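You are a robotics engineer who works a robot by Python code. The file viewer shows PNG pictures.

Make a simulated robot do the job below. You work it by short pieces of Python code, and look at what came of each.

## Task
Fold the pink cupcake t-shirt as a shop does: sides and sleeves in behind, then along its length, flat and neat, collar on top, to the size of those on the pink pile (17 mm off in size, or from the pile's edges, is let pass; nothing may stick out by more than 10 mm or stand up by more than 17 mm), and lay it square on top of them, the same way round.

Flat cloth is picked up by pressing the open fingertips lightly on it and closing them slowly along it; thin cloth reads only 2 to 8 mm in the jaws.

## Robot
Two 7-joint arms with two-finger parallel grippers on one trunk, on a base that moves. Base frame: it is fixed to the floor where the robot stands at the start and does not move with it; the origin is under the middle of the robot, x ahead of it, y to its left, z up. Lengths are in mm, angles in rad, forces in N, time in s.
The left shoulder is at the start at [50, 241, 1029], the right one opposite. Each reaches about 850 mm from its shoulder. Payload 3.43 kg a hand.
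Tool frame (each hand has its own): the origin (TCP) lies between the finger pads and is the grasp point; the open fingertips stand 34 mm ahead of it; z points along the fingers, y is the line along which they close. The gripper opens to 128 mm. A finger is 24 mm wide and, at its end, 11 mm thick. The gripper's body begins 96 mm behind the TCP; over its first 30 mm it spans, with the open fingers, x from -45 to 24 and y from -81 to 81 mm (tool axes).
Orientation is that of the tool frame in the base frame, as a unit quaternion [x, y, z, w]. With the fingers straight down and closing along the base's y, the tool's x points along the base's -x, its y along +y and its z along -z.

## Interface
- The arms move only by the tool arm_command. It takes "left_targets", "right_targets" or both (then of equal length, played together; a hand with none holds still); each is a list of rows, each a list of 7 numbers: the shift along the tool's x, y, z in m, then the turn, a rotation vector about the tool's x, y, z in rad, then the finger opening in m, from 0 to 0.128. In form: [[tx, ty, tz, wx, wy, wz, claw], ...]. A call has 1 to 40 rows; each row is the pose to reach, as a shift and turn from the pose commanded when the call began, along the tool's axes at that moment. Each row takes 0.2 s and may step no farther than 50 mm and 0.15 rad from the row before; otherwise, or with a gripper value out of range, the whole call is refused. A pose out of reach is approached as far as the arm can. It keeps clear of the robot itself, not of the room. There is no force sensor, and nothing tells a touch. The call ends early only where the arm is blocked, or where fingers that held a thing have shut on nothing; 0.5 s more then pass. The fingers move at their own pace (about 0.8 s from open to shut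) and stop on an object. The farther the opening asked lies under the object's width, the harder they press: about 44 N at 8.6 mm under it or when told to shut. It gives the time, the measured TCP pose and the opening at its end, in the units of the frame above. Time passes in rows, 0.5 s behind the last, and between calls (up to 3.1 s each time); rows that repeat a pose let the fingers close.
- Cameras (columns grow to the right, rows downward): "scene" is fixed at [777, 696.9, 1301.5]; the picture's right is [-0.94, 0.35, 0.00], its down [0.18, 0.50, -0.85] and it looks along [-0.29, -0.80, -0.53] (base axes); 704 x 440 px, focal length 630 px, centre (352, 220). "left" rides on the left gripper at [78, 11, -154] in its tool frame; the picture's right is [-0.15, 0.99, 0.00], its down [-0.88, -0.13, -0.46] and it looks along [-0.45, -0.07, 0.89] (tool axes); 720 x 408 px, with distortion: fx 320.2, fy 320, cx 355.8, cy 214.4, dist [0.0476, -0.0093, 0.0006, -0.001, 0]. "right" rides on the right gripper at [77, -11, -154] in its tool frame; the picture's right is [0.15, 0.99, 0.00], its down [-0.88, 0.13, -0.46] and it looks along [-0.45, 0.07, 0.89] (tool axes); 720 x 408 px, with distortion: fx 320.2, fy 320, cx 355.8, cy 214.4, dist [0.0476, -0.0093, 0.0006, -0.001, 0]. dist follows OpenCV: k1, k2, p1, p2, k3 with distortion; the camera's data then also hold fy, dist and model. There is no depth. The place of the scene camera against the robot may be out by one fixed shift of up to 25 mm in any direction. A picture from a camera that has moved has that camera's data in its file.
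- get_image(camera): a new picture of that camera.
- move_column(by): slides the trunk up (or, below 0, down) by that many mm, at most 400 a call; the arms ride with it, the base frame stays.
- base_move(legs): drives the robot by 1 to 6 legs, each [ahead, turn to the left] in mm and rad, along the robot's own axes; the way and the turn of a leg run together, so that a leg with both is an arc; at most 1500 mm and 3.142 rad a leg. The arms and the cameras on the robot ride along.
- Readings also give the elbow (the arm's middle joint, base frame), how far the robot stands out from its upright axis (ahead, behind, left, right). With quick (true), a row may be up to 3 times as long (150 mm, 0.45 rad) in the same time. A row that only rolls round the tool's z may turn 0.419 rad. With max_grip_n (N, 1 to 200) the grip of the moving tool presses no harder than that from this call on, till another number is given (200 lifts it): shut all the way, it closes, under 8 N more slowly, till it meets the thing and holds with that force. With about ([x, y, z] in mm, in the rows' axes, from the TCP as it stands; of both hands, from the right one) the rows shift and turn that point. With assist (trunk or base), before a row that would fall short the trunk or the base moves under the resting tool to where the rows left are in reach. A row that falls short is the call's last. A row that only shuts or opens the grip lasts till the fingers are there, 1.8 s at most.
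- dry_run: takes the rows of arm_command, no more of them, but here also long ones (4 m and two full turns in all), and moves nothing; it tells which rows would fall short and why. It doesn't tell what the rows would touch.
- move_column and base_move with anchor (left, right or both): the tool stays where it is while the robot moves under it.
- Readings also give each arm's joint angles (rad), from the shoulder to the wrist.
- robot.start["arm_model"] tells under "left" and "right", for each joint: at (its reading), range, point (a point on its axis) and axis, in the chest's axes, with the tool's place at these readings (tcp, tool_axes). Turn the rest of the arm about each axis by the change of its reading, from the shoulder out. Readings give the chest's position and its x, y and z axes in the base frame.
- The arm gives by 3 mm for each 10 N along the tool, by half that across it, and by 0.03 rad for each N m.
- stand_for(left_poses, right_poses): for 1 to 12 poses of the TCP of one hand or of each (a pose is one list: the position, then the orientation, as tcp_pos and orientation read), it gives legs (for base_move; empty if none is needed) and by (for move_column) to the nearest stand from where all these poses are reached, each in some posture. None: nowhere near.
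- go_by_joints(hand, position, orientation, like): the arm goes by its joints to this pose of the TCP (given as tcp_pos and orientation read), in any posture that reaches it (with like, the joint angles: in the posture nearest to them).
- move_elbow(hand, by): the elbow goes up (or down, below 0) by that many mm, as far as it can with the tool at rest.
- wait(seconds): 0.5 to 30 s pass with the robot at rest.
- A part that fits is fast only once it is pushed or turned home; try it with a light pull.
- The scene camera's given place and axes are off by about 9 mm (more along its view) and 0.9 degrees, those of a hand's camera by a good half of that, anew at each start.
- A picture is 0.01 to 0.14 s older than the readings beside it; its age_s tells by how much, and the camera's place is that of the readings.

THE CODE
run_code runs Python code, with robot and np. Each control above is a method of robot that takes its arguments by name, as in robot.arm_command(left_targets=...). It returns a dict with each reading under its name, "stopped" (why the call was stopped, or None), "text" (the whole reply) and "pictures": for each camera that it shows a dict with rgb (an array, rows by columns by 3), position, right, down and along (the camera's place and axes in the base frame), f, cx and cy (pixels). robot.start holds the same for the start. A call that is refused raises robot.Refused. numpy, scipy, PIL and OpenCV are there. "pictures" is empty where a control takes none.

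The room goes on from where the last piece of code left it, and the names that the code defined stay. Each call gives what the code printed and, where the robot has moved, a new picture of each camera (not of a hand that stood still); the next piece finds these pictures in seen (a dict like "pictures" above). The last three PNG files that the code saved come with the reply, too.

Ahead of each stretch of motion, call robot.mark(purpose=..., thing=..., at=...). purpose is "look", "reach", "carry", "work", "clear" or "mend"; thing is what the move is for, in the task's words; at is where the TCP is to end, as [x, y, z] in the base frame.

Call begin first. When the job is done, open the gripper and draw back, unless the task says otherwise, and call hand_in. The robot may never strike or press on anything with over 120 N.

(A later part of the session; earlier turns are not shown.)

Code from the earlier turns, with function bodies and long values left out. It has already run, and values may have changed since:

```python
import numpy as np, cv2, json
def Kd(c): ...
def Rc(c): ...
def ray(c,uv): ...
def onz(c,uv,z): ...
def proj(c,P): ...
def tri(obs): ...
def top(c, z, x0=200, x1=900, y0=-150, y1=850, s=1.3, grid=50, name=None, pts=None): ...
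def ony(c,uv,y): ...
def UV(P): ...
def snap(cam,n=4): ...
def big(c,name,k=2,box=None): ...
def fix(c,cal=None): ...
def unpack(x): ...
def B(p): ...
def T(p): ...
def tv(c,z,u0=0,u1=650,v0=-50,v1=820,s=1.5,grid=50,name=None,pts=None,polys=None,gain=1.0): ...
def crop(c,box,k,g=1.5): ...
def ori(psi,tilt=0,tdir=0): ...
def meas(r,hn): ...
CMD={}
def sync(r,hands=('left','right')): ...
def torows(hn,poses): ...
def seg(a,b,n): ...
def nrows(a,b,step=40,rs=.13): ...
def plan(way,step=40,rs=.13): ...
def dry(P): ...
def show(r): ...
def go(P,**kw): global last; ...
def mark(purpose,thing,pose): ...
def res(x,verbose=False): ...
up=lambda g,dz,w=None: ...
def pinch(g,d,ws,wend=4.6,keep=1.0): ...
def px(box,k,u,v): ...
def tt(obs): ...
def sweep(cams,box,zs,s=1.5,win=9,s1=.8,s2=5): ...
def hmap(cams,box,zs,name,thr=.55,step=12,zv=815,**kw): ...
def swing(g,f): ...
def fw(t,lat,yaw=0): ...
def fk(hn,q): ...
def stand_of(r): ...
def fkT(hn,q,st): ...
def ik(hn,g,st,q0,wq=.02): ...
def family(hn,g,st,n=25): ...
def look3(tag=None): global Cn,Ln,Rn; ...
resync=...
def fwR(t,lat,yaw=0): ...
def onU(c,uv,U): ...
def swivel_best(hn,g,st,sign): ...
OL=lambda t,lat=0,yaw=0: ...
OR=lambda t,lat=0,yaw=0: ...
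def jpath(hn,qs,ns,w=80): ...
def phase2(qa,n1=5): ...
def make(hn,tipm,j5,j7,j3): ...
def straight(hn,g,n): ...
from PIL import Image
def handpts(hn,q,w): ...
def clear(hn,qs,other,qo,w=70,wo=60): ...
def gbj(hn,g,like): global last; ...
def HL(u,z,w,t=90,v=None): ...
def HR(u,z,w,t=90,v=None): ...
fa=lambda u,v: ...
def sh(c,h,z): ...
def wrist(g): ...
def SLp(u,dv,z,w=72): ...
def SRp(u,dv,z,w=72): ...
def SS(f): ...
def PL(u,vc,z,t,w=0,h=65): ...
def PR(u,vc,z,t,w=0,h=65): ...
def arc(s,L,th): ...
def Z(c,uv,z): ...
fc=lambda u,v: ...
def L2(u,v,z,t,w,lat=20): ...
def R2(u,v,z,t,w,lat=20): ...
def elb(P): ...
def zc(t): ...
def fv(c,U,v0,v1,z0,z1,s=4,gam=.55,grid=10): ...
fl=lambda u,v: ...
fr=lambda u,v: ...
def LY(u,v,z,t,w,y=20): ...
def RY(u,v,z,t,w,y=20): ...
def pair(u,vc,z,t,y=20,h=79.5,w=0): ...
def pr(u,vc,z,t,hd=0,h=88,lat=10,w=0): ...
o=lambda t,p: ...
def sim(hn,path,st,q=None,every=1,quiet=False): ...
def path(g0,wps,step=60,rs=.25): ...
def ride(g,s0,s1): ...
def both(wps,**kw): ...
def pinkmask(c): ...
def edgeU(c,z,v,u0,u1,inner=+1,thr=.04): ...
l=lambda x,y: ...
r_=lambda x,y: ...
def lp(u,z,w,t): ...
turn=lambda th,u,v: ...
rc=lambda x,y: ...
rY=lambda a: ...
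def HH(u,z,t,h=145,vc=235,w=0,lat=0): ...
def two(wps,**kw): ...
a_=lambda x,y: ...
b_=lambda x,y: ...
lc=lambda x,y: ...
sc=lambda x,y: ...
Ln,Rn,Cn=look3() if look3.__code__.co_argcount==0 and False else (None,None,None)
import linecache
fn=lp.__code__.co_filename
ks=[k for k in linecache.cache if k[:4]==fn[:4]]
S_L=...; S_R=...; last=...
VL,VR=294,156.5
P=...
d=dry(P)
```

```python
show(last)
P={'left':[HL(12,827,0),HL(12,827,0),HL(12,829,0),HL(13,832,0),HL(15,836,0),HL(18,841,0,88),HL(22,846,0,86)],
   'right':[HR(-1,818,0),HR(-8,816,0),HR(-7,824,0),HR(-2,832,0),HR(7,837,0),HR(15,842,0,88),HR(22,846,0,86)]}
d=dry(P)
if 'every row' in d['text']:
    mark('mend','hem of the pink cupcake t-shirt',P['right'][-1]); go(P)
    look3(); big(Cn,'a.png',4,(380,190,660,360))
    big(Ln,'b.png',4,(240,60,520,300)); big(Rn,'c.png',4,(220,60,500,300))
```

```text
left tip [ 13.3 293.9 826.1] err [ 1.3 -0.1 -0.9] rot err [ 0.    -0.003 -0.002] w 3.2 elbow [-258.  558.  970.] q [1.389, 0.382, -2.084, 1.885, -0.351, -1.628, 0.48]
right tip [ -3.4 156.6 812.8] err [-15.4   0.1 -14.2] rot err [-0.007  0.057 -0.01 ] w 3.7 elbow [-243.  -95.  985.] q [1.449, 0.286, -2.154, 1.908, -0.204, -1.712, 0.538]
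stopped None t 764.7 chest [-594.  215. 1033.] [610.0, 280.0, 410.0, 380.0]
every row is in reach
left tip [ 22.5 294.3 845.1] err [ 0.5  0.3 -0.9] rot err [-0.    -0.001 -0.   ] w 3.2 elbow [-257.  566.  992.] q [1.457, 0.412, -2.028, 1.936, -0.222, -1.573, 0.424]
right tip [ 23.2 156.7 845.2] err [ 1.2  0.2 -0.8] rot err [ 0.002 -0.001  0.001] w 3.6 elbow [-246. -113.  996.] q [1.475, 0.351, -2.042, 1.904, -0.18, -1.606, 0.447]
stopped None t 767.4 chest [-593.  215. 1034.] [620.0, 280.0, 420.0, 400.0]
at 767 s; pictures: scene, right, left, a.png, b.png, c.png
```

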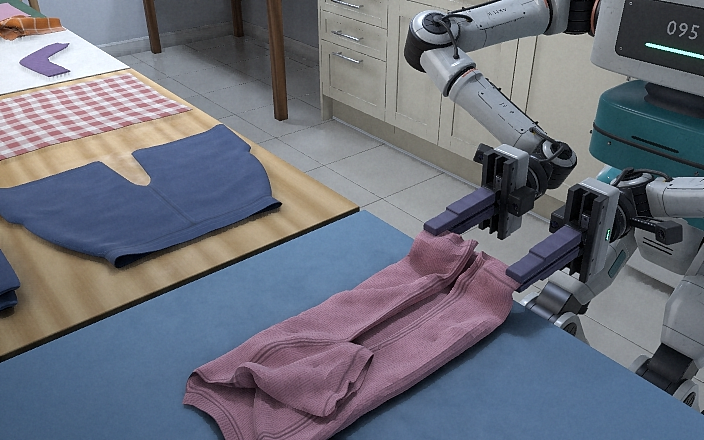

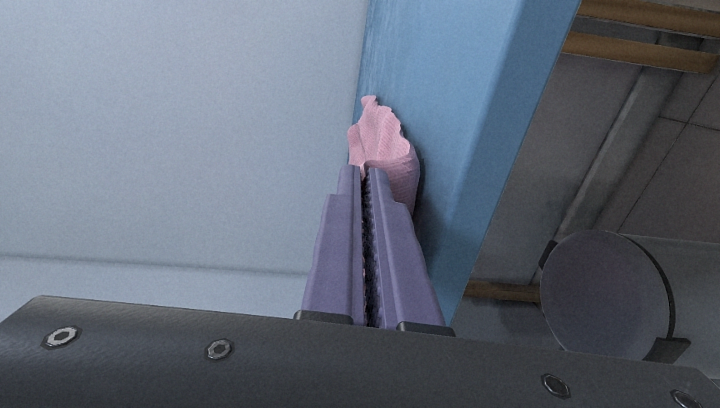

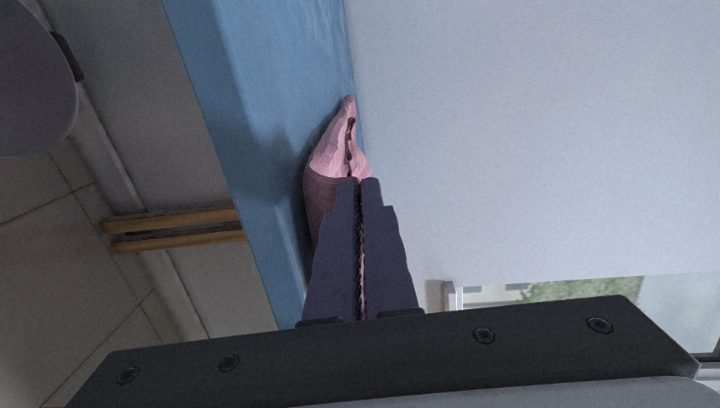

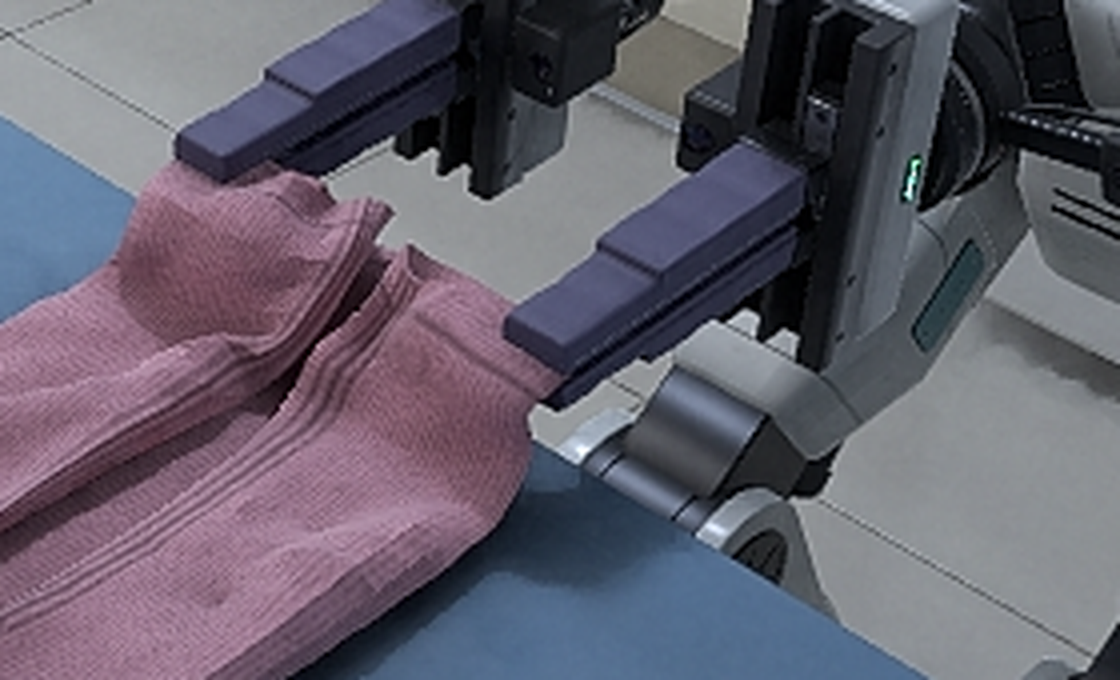

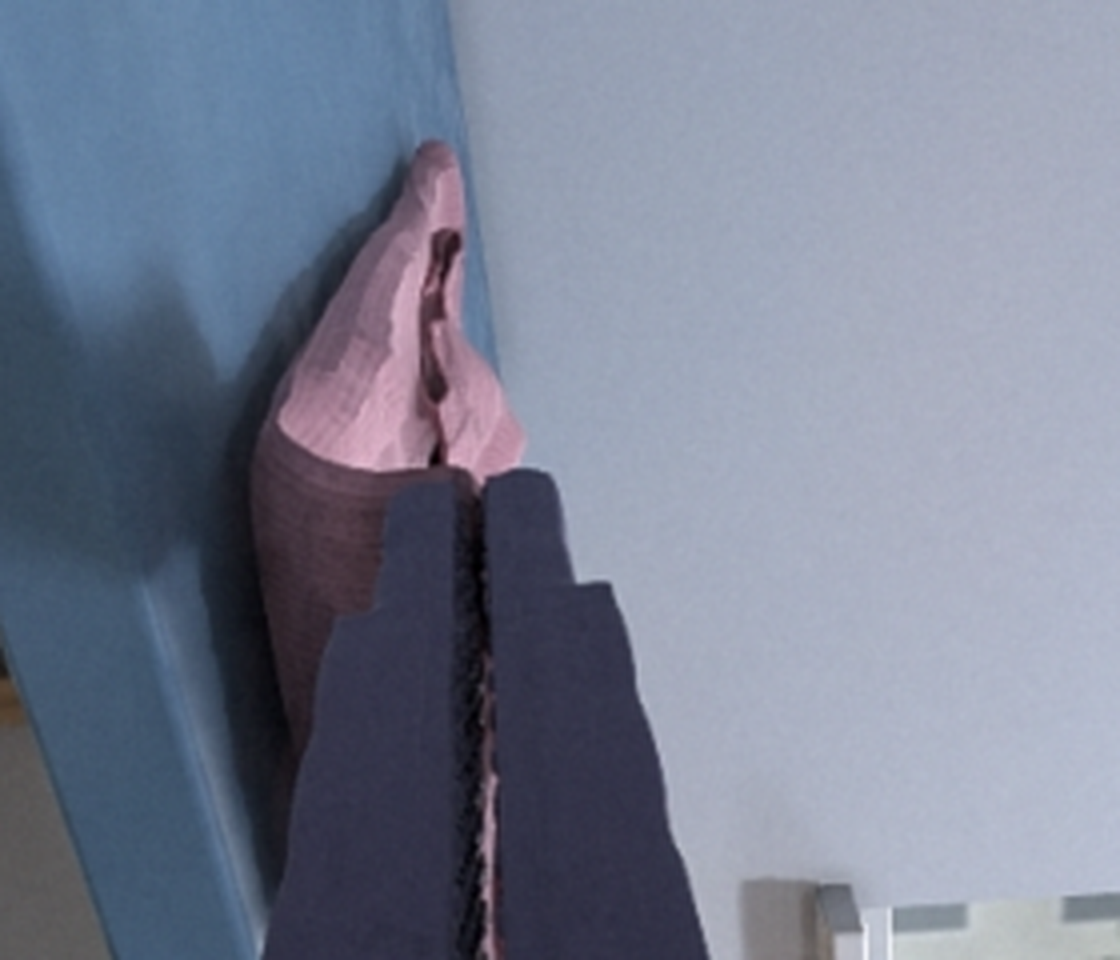

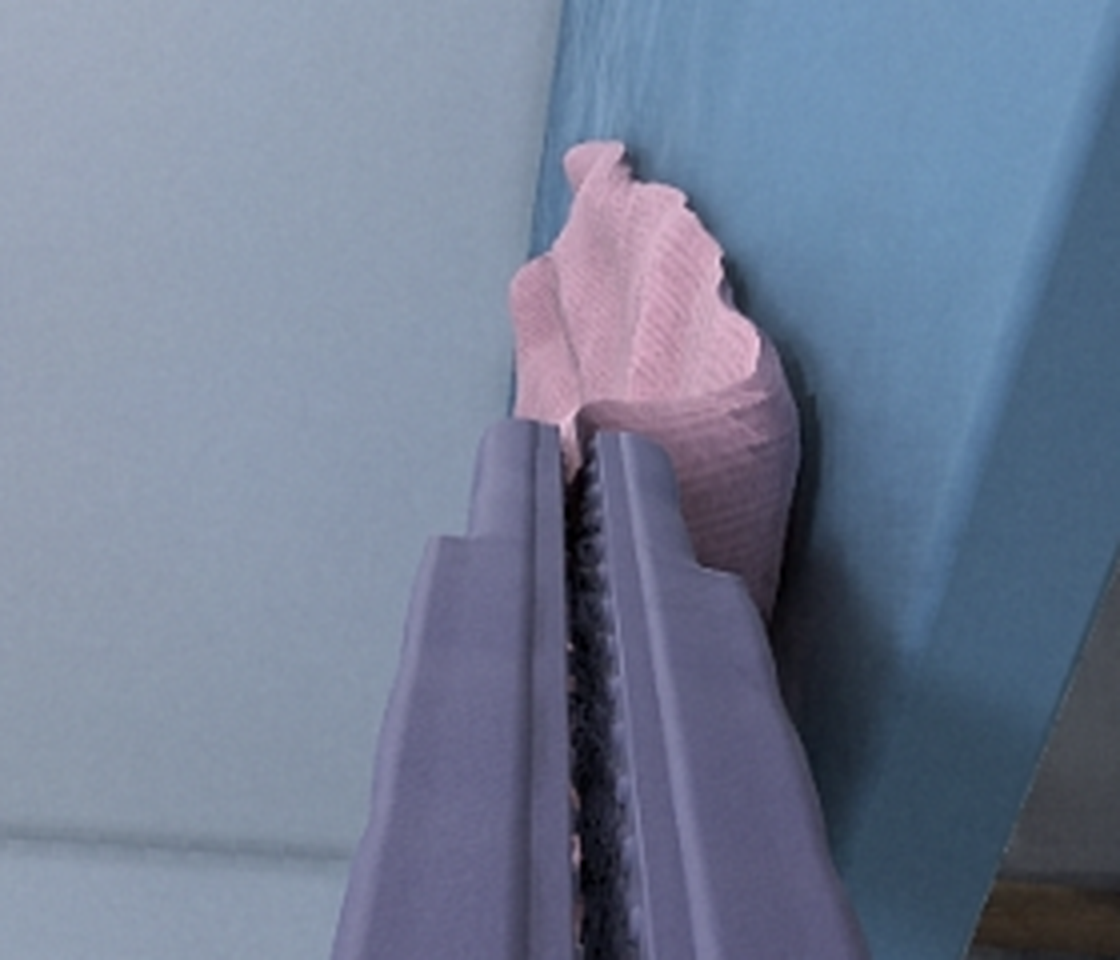

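```python
print([(v,edgeU(S_L,806,v,360,440,-1),edgeU(S_R,806,v,360,440,-1)) for v in (175,180,185,230,275,280,285)])
def both2(wps,**kw): return plan({'left':[HL(u,z,w,t,VL) for u,z,w,t,du,dz in wps],'right':[HR(u+du,z+dz,w,t,VR) for u,z,w,t,du,dz in wps]},**kw)
P=both2([(42,875,0,76,2,-3),(75,912,0,60,3,-4),(106,941,0,46,2,-5),(131,958,0,36,1,-6)],step=18,rs=.1)
d=dry(P)
if 'every row' in d['text']:
    mark('work','hem of the pink cupcake t-shirt',HL(348,825,0,-4,VL)); r=go(P)
    if not r['stopped'] and min(r['left_width'],r['right_width'])>2:
        r=robot.base_move(legs=[[362,0]],anchor='both'); last=r; resync(); show(r); print(stand_of(last))
    look3(); big(Cn,'a.png',3,(150,60,610,440))
```

```text
[(175, 370.5, 397.5), (180, nan, 394.75), (185, nan, 392.25), (230, 390.0, 392.0), (275, 400.5, 368.0), (280, 401.75, 360.75), (285, 398.5, 361.5)]
every row is in reach
left tip [131.6 293.2 957.6] err [ 0.6 -0.8 -0.4] rot err [ 0.003 -0.005 -0.003] w 3.2 elbow [-246.  491. 1115.] q [1.831, 0.171, -1.56, 0.963, 1.295, -1.318, -0.756]
right tip [133.3 156.9 951.1] err [ 1.3  0.4 -0.9] rot err [-0.002  0.003  0.003] w 3.6 elbow [-241.  -44. 1111.] q [1.819, 0.129, -1.557, 0.923, 1.285, -1.321, -0.74]
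stopped None t 770.5 chest [-593.  215. 1035.] [740.0, 280.0, 340.0, 320.0]
left tip [132.6 292.3 957.7] err [0. 0. 0.] rot err [0. 0. 0.] w 3.2 elbow [  65.  579. 1181.] q [2.094, 0.459, -1.382, 2.367, 1.607, -1.735, 0.321]
right tip [134.3 155.3 951.5] err [0. 0. 0.] rot err [0. 0. 0.] w 3.6 elbow [  76. -128. 1178.] q [2.073, 0.405, -1.393, 2.344, 1.58, -1.747, 0.363]
stopped None t 778.7 chest [-230.  217. 1034.] [380.0, 280.0, 420.0, 410.0]
(array([-230.05154467,  216.7237338 , 1034.        ]), np.float64(0.1815731822689854))
at 779 s; pictures: scene, right, left, a.png
```

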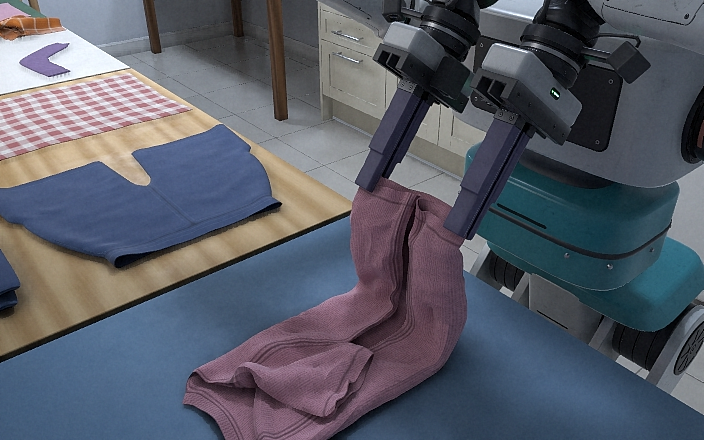

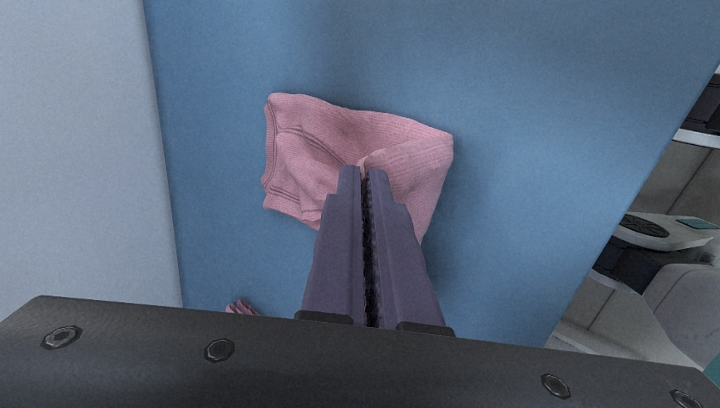

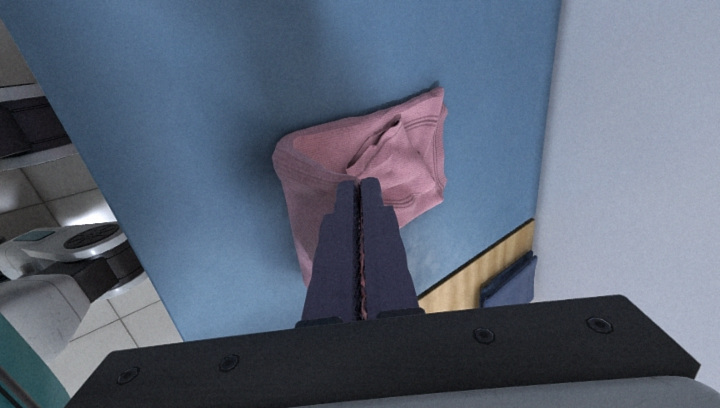

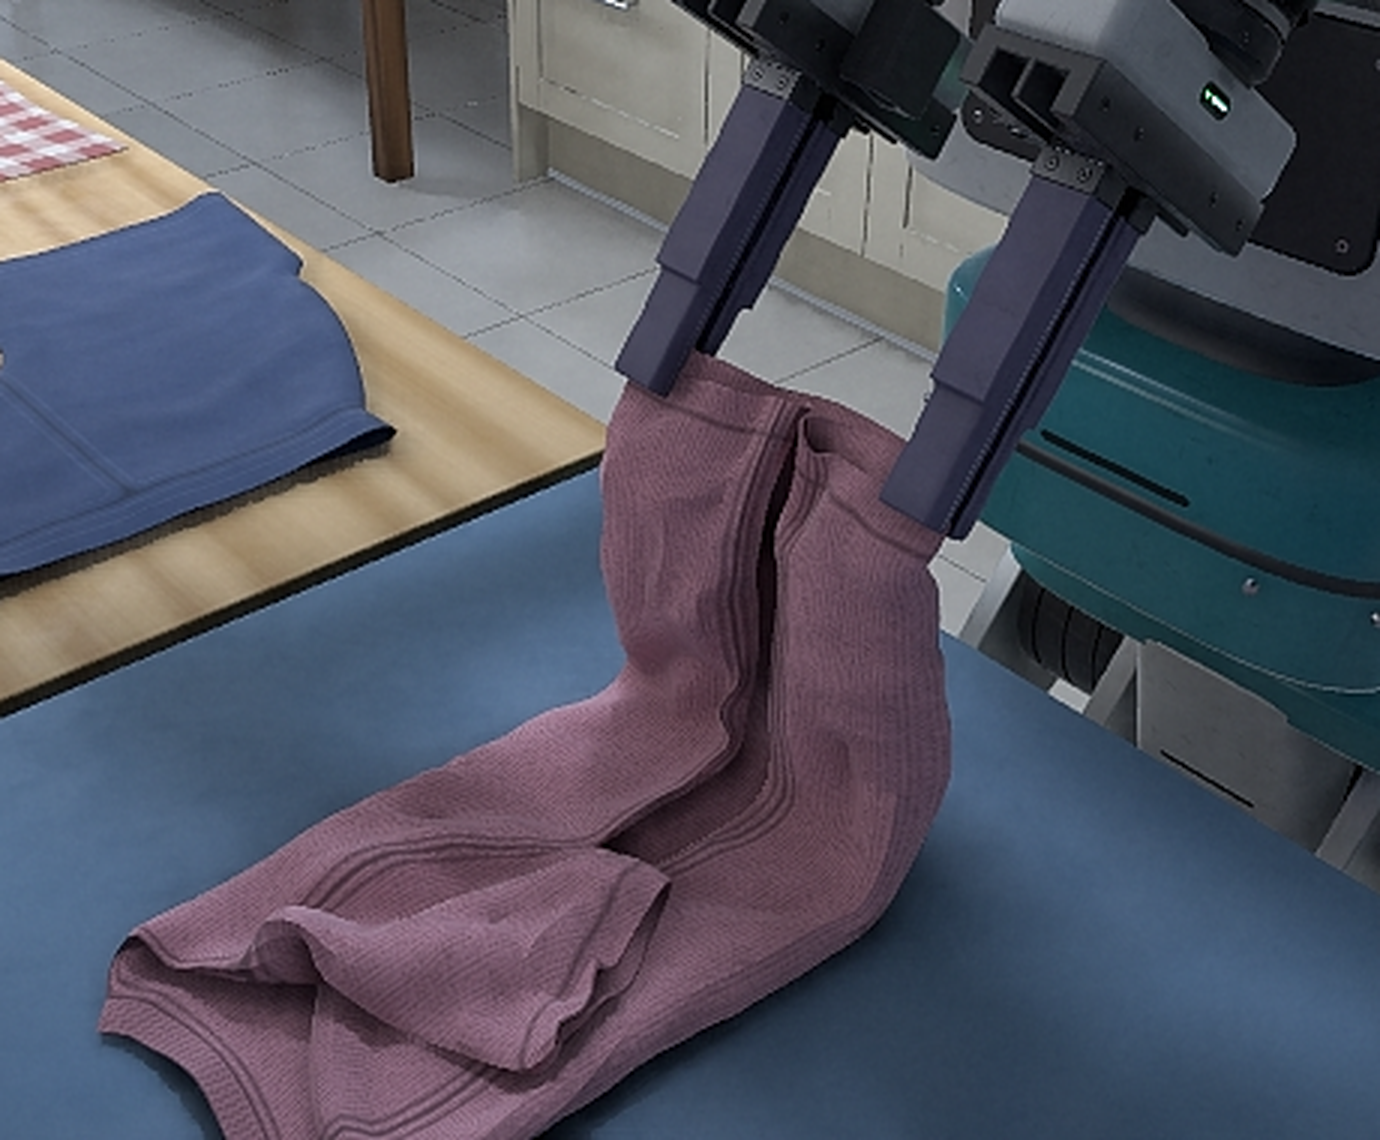

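```python
P=both2([(176,979,0,22,0,-7),(224,974,0,9,-2,-7),(270,947,0,2,-4,-6),(311,907,0,-2,-5.5,-4),(335,875,0,-3,-6.5,-3),(353,832,0,-5,-7,-1)],step=18,rs=.1)
d=dry(P)
if 'every row' in d['text']:
    mark('work','hem of the pink cupcake t-shirt',P['left'][-1]); r=go(P)
    look3(); big(Cn,'a.png',4,(150,250,480,440)); tv(Ln,812,140,440,110,360,s=3.2,grid=20,name='b.png'); tv(Rn,812,140,440,110,360,s=3.2,grid=20,name='c.png')
```

```text
every row is in reach
left tip [353.7 294.4 831.4] err [ 0.7  0.4 -0.6] rot err [ 0.004 -0.006 -0.002] w 3.2 elbow [ 128.  461. 1072.] q [1.691, 0.07, -1.578, 0.73, 1.7, -1.728, -0.908]
right tip [346.3 156.1 830.9] err [ 0.3 -0.4 -0.1] rot err [-0.003 -0.004 -0.   ] w 3.6 elbow [ 129.  -22. 1071.] q [1.688, 0.061, -1.567, 0.764, 1.698, -1.728, -0.855]
stopped None t 784.2 chest [-230.  217. 1035.] [660.0, 280.0, 300.0, 300.0]
at 789 s; pictures: scene, right, left, a.png, b.png, c.png
```

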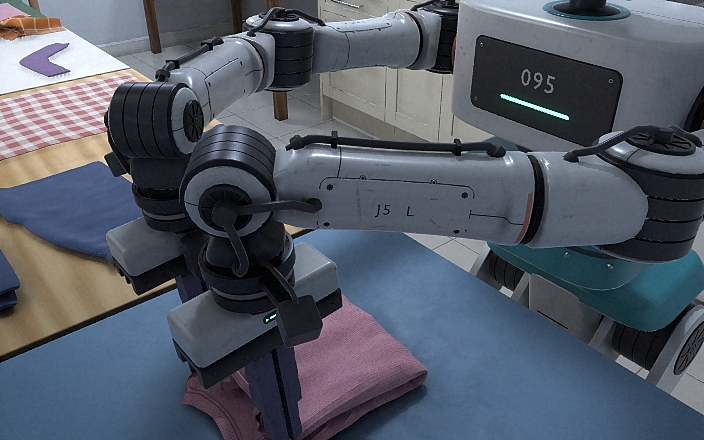

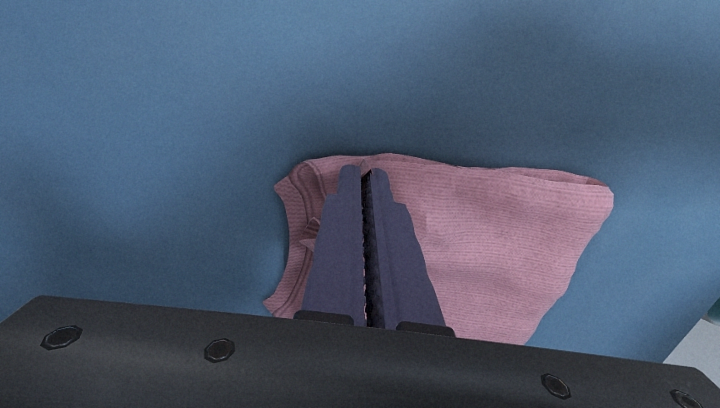

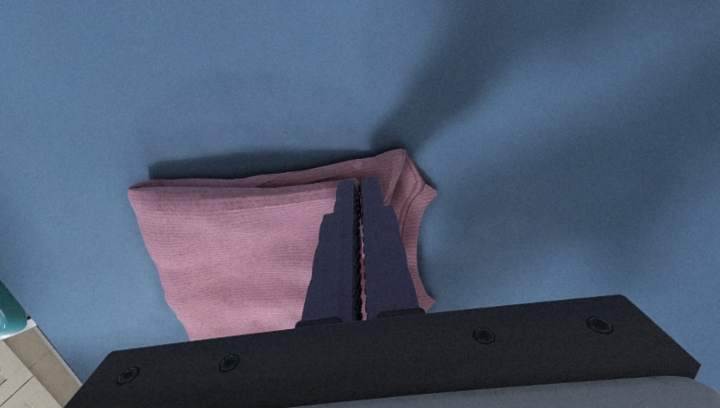

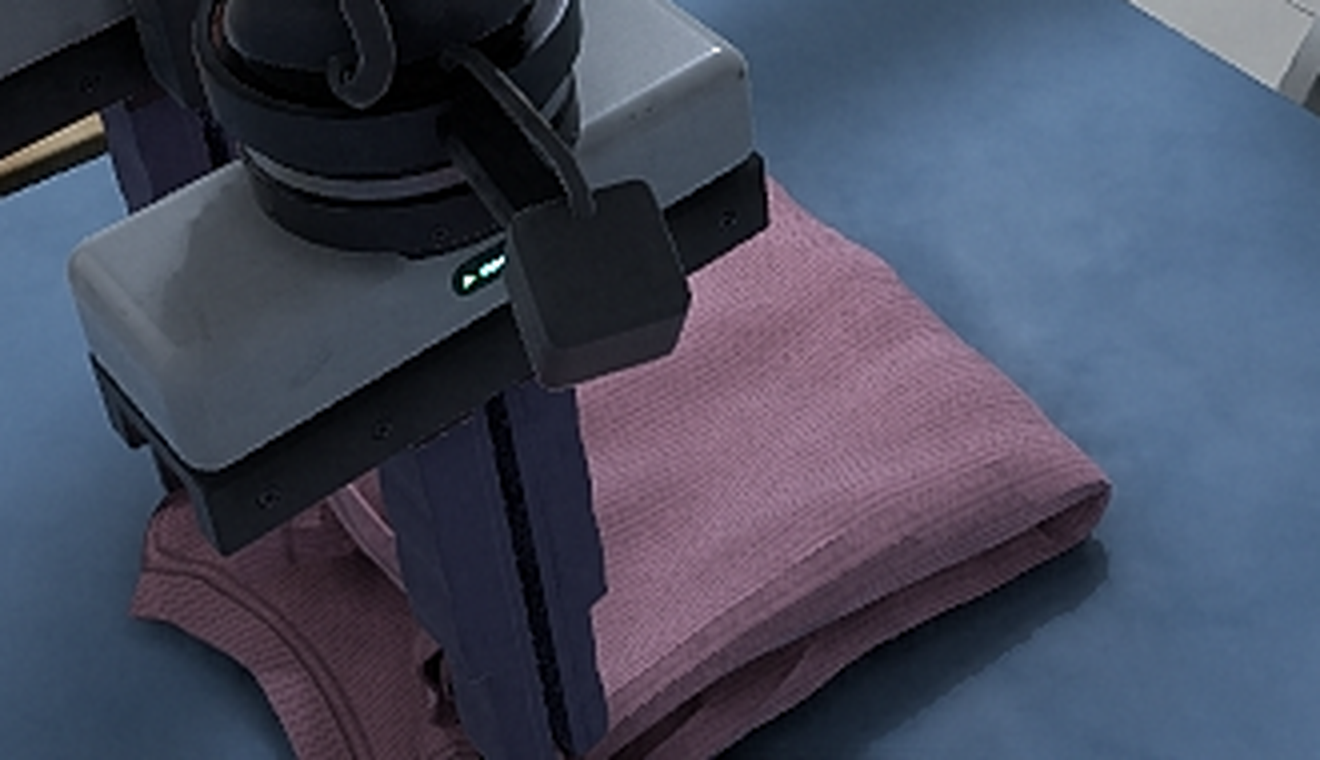

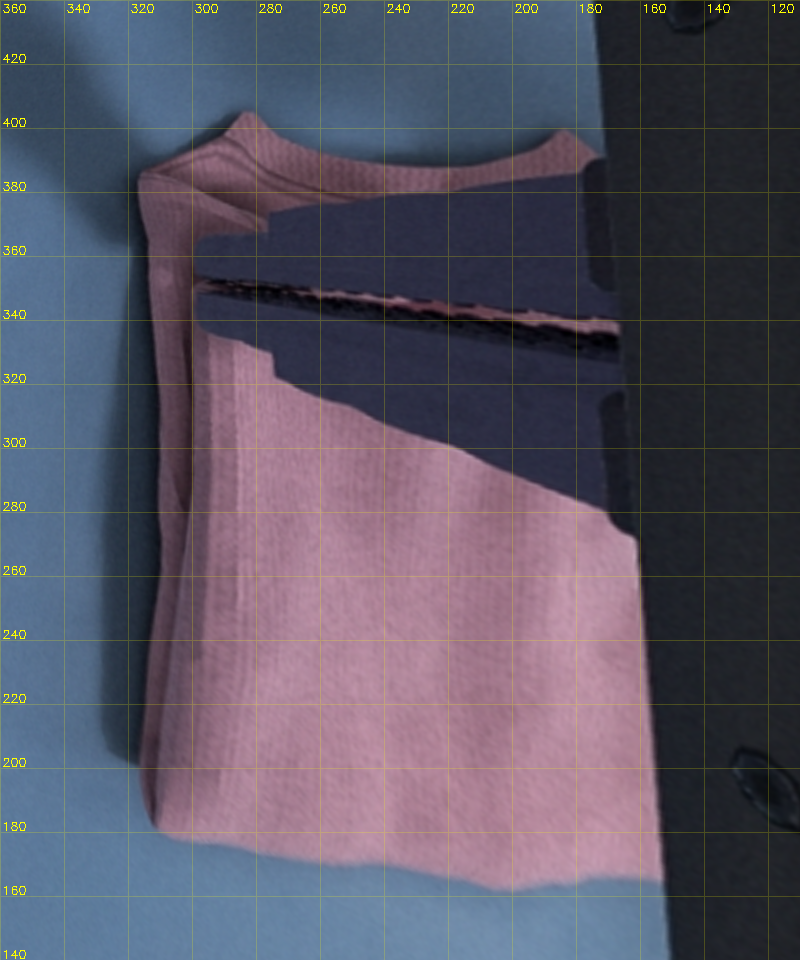

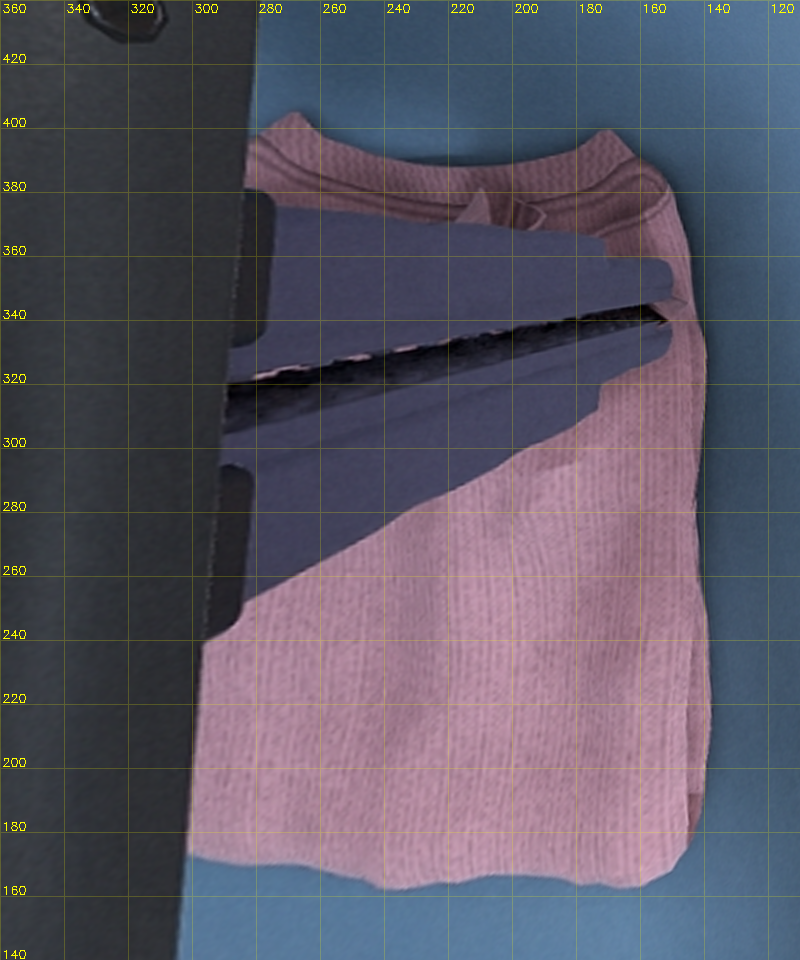

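```python
def foldU(cams,vs,u0,u1,Rs=(10,14,18)):
    for v in vs:
        out=[]
        for nm,c in cams:
            p=T(fix(c)['position']); u=edgeU(c,820,v,u0,u1)
            if np.isnan(u): continue
            d=np.array([u-p[0],820-p[2]]); d/=np.linalg.norm(d); n=np.array([-d[1],d[0]]); n*=np.sign(n[0])
            out.append((nm,u,[round(float(u+(R-n[1]*(800+R-820))/n[0]-R),1) for R in Rs]))
        print(v,out)
foldU((('L',Ln),('R',Rn),('C',Cn)),[160,180,200,225,245,265,285,300],120,240)
print(tt([(Ln,(436,191)),(Rn,(263,303))]),tt([(Ln,(436,303)),(Rn,(275,183))]))
```

```text
160 [('L', 173.5, [167.5, 173.4, 179.3]), ('R', 172.0, [165.9, 172.2, 178.5]), ('C', 176.0, [170.8, 175.1, 179.4])]
180 [('L', 174.5, [168.6, 174.4, 180.3]), ('R', 174.5, [168.4, 174.6, 180.8]), ('C', 178.25, [173.1, 177.4, 181.6])]
200 [('L', 172.0, [166.0, 172.0, 177.9]), ('R', 175.75, [169.7, 175.8, 182.0]), ('C', 177.0, [171.8, 176.1, 180.4])]
225 [('L', 174.25, [168.3, 174.2, 180.1]), ('R', 172.0, [165.9, 172.2, 178.5]), ('C', 178.5, [173.3, 177.6, 181.9])]
245 [('L', 178.25, [172.4, 178.1, 183.8]), ('R', 175.5, [169.4, 175.6, 181.8]), ('C', 181.25, [176.1, 180.3, 184.6])]
265 [('L', 178.75, [172.9, 178.6, 184.3]), ('R', 179.0, [173.0, 179.0, 185.1]), ('C', 182.25, [177.1, 181.3, 185.5])]
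285 [('L', 182.5, [176.7, 182.3, 187.9]), ('R', 180.25, [174.3, 180.2, 186.2]), ('C', 184.5, [179.4, 183.6, 187.7])]
300 [('L', 185.0, [179.2, 184.7, 190.2]), ('C', 187.0, [181.9, 186.1, 190.2])]
(array([406.1, 278.8, 801.6]), [[0.3, -0.0], [0.3, 0.0]]) (array([400.7, 172.2, 801.9]), [[-0.7, -0.0], [-1.0, -0.1]])
at 789 s; pictures: none, as the robot has not moved
```

```python
P=both2([(359,826,0,-5,-9,0),(359,826,12,-5,-9,0),(364,826,22,-4,-9,0),(369,826,30,-3,-8,0),(375,826.5,32,-1,-6,0),(380,827,32,1,-4,0),(383,834,32,2,-4,0),(376,862,32,3,-4,0),(356,895,32,3,-4,0)],step=[8,8,8,8,8,8,8,30,40],rs=.1)
d=dry(P)
if 'every row' in d['text']:
    mark('clear','hem of the pink cupcake t-shirt',P['left'][-1]); r=go(P)
    look3(); hmap([Ln,Rn],(160,430,120,350),np.arange(798,855,.5),'a.png',zv=820,step=12); tv(Ln,815,150,450,110,360,s=3.2,grid=20,name='b.png'); big(Cn,'c.png',4,(150,270,480,440))
```

```text
every row is in reach
left tip [356.9 294.  895.1] err [0.9 0.  0.1] rot err [ 0.001  0.002 -0.003] w 30.3 elbow [ 119.  487. 1109.] q [1.812, 0.154, -1.564, 0.92, 1.698, -1.714, -0.801]
right tip [352.2 156.3 895.1] err [ 0.2 -0.2  0.1] rot err [-0.001 -0.002 -0.001] w 32.5 elbow [ 122.  -45. 1108.] q [1.806, 0.136, -1.55, 0.935, 1.691, -1.714, -0.759]
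stopped None t 800.6 chest [-230.  217. 1035.] [650.0, 280.0, 330.0, 330.0]
at 801 s; pictures: scene, right, left, a.png, b.png, c.png
```

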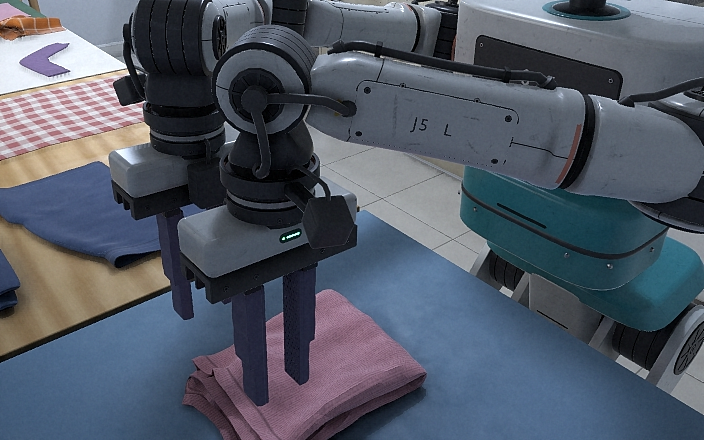

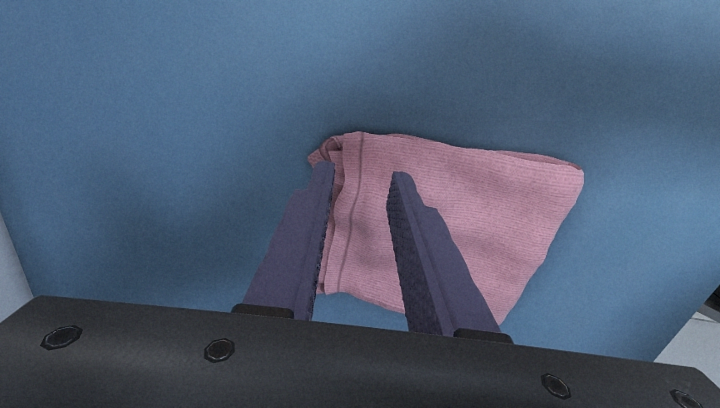

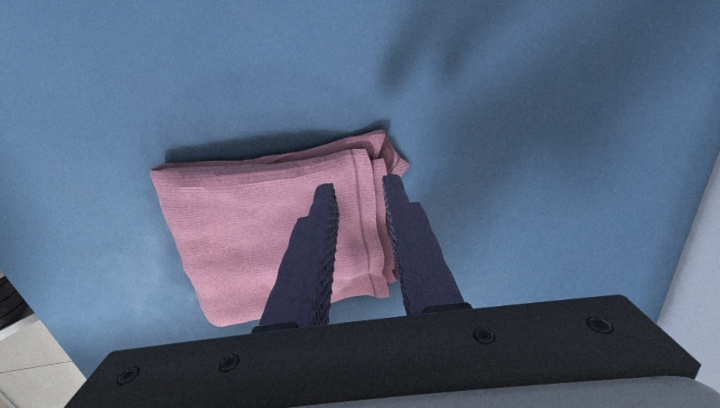

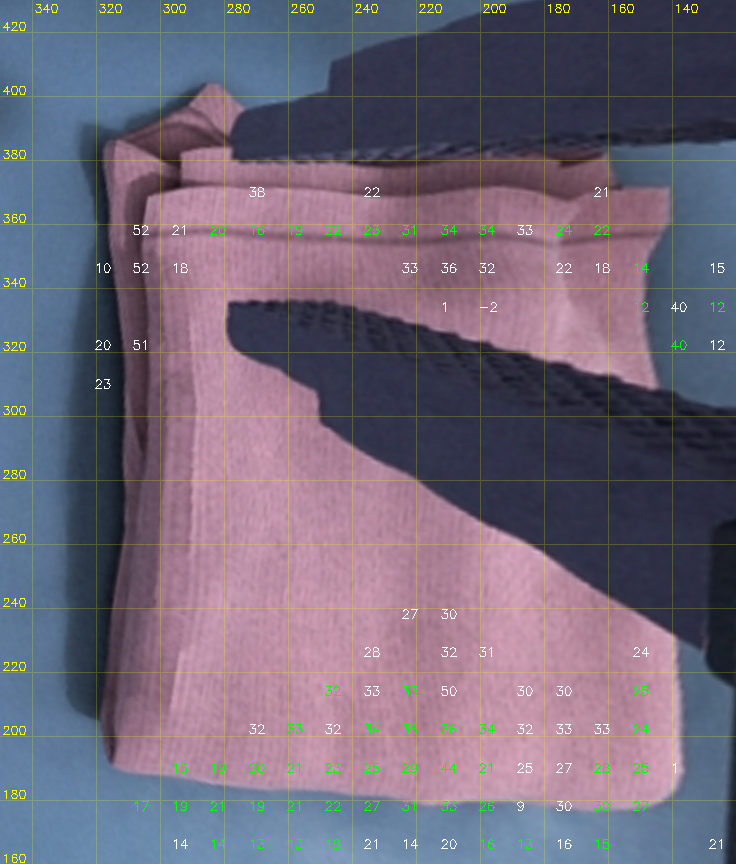

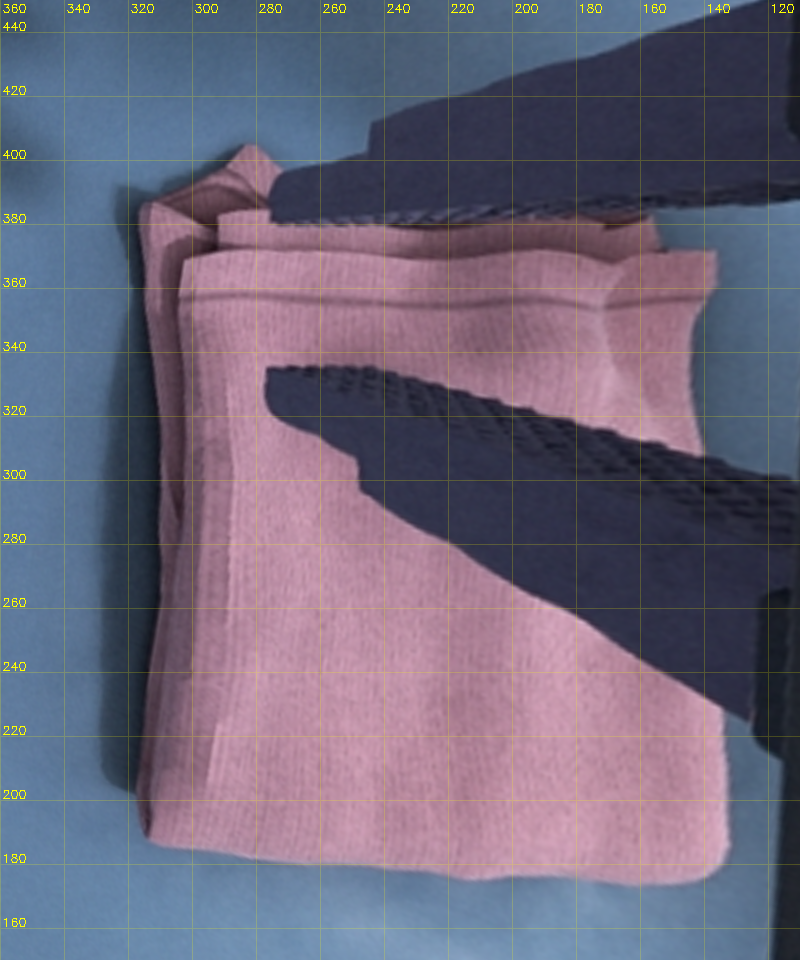

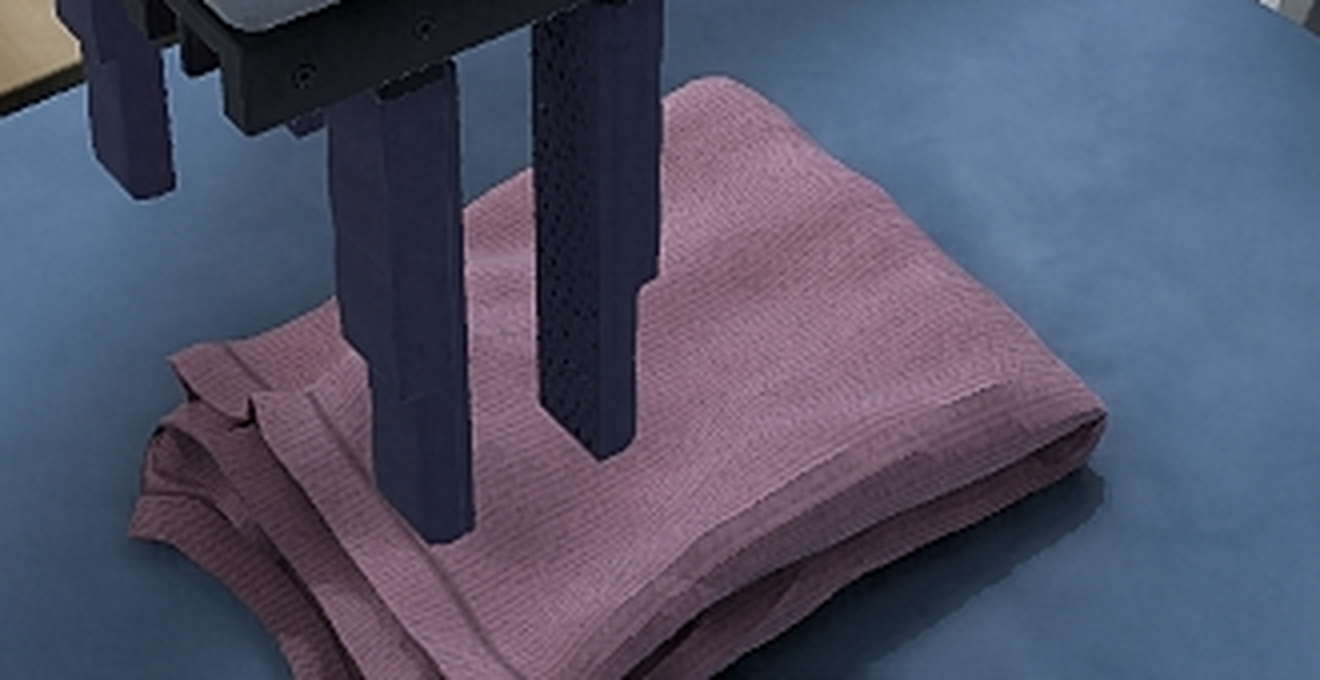

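```python
Lw=[((330,282,890),ori(125),70),((294,234,866),ori(172),115),((290,228,840),ori(180),121),((290,228,818),ori(180),121),((290,228,809.6),ori(180),121)]
Rw=[((300,95,905),OR(10,0),36),((225,40,915),OR(18,0),44),((205,30,915),OR(20,0),48),((205,30,915),OR(20,0),48),((205,30,915),OR(20,0),48)]
P=plan({'left':Lw,'right':Rw},step=[30,30,18,10,4],rs=.14)
turn=lambda th,u,v=228:((u,v,809.6),ori(180-th),121)
ex=[turn(3,286),turn(8,278),turn(14,269),turn(21,260),turn(28,250),turn(35,241),turn(42,233),turn(48,226)]
P['left']+=ex; P['right']+=[Rw[-1]]*len(ex)
print(len(P['left']))
d=dry(P)
if 'every row' in d['text']:
    mark('work','folded pink cupcake t-shirt',turn(180,56)); r=go(P)
    look3(); big(Cn,'a.png',4,(200,220,530,440)); tv(Ln,815,60,400,70,400,s=3,grid=20,name='b.png'); tv(Rn,815,60,400,70,400,s=3,grid=20,name='c.png')
```

```text
27
every row is in reach
left tip [227.4 227.6 810.9] err [ 1.4 -0.4  1.3] rot err [-0.003 -0.005  0.005] w 121.4 elbow [ 121.  510. 1089.] q [1.758, 0.229, -1.662, 1.52, 1.752, -1.527, 0.443]
right tip [204.8  30.2 915. ] err [-0.2  0.2  0. ] rot err [-0.001  0.001  0.   ] w 48.5 elbow [  19. -250. 1114.] q [1.95, 0.88, -1.51, 2.147, 1.634, -1.635, -0.298]
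stopped None t 806.4 chest [-230.  217. 1034.] [520.0, 280.0, 350.0, 530.0]
at 810 s; pictures: scene, right, left, a.png, b.png, c.png
```

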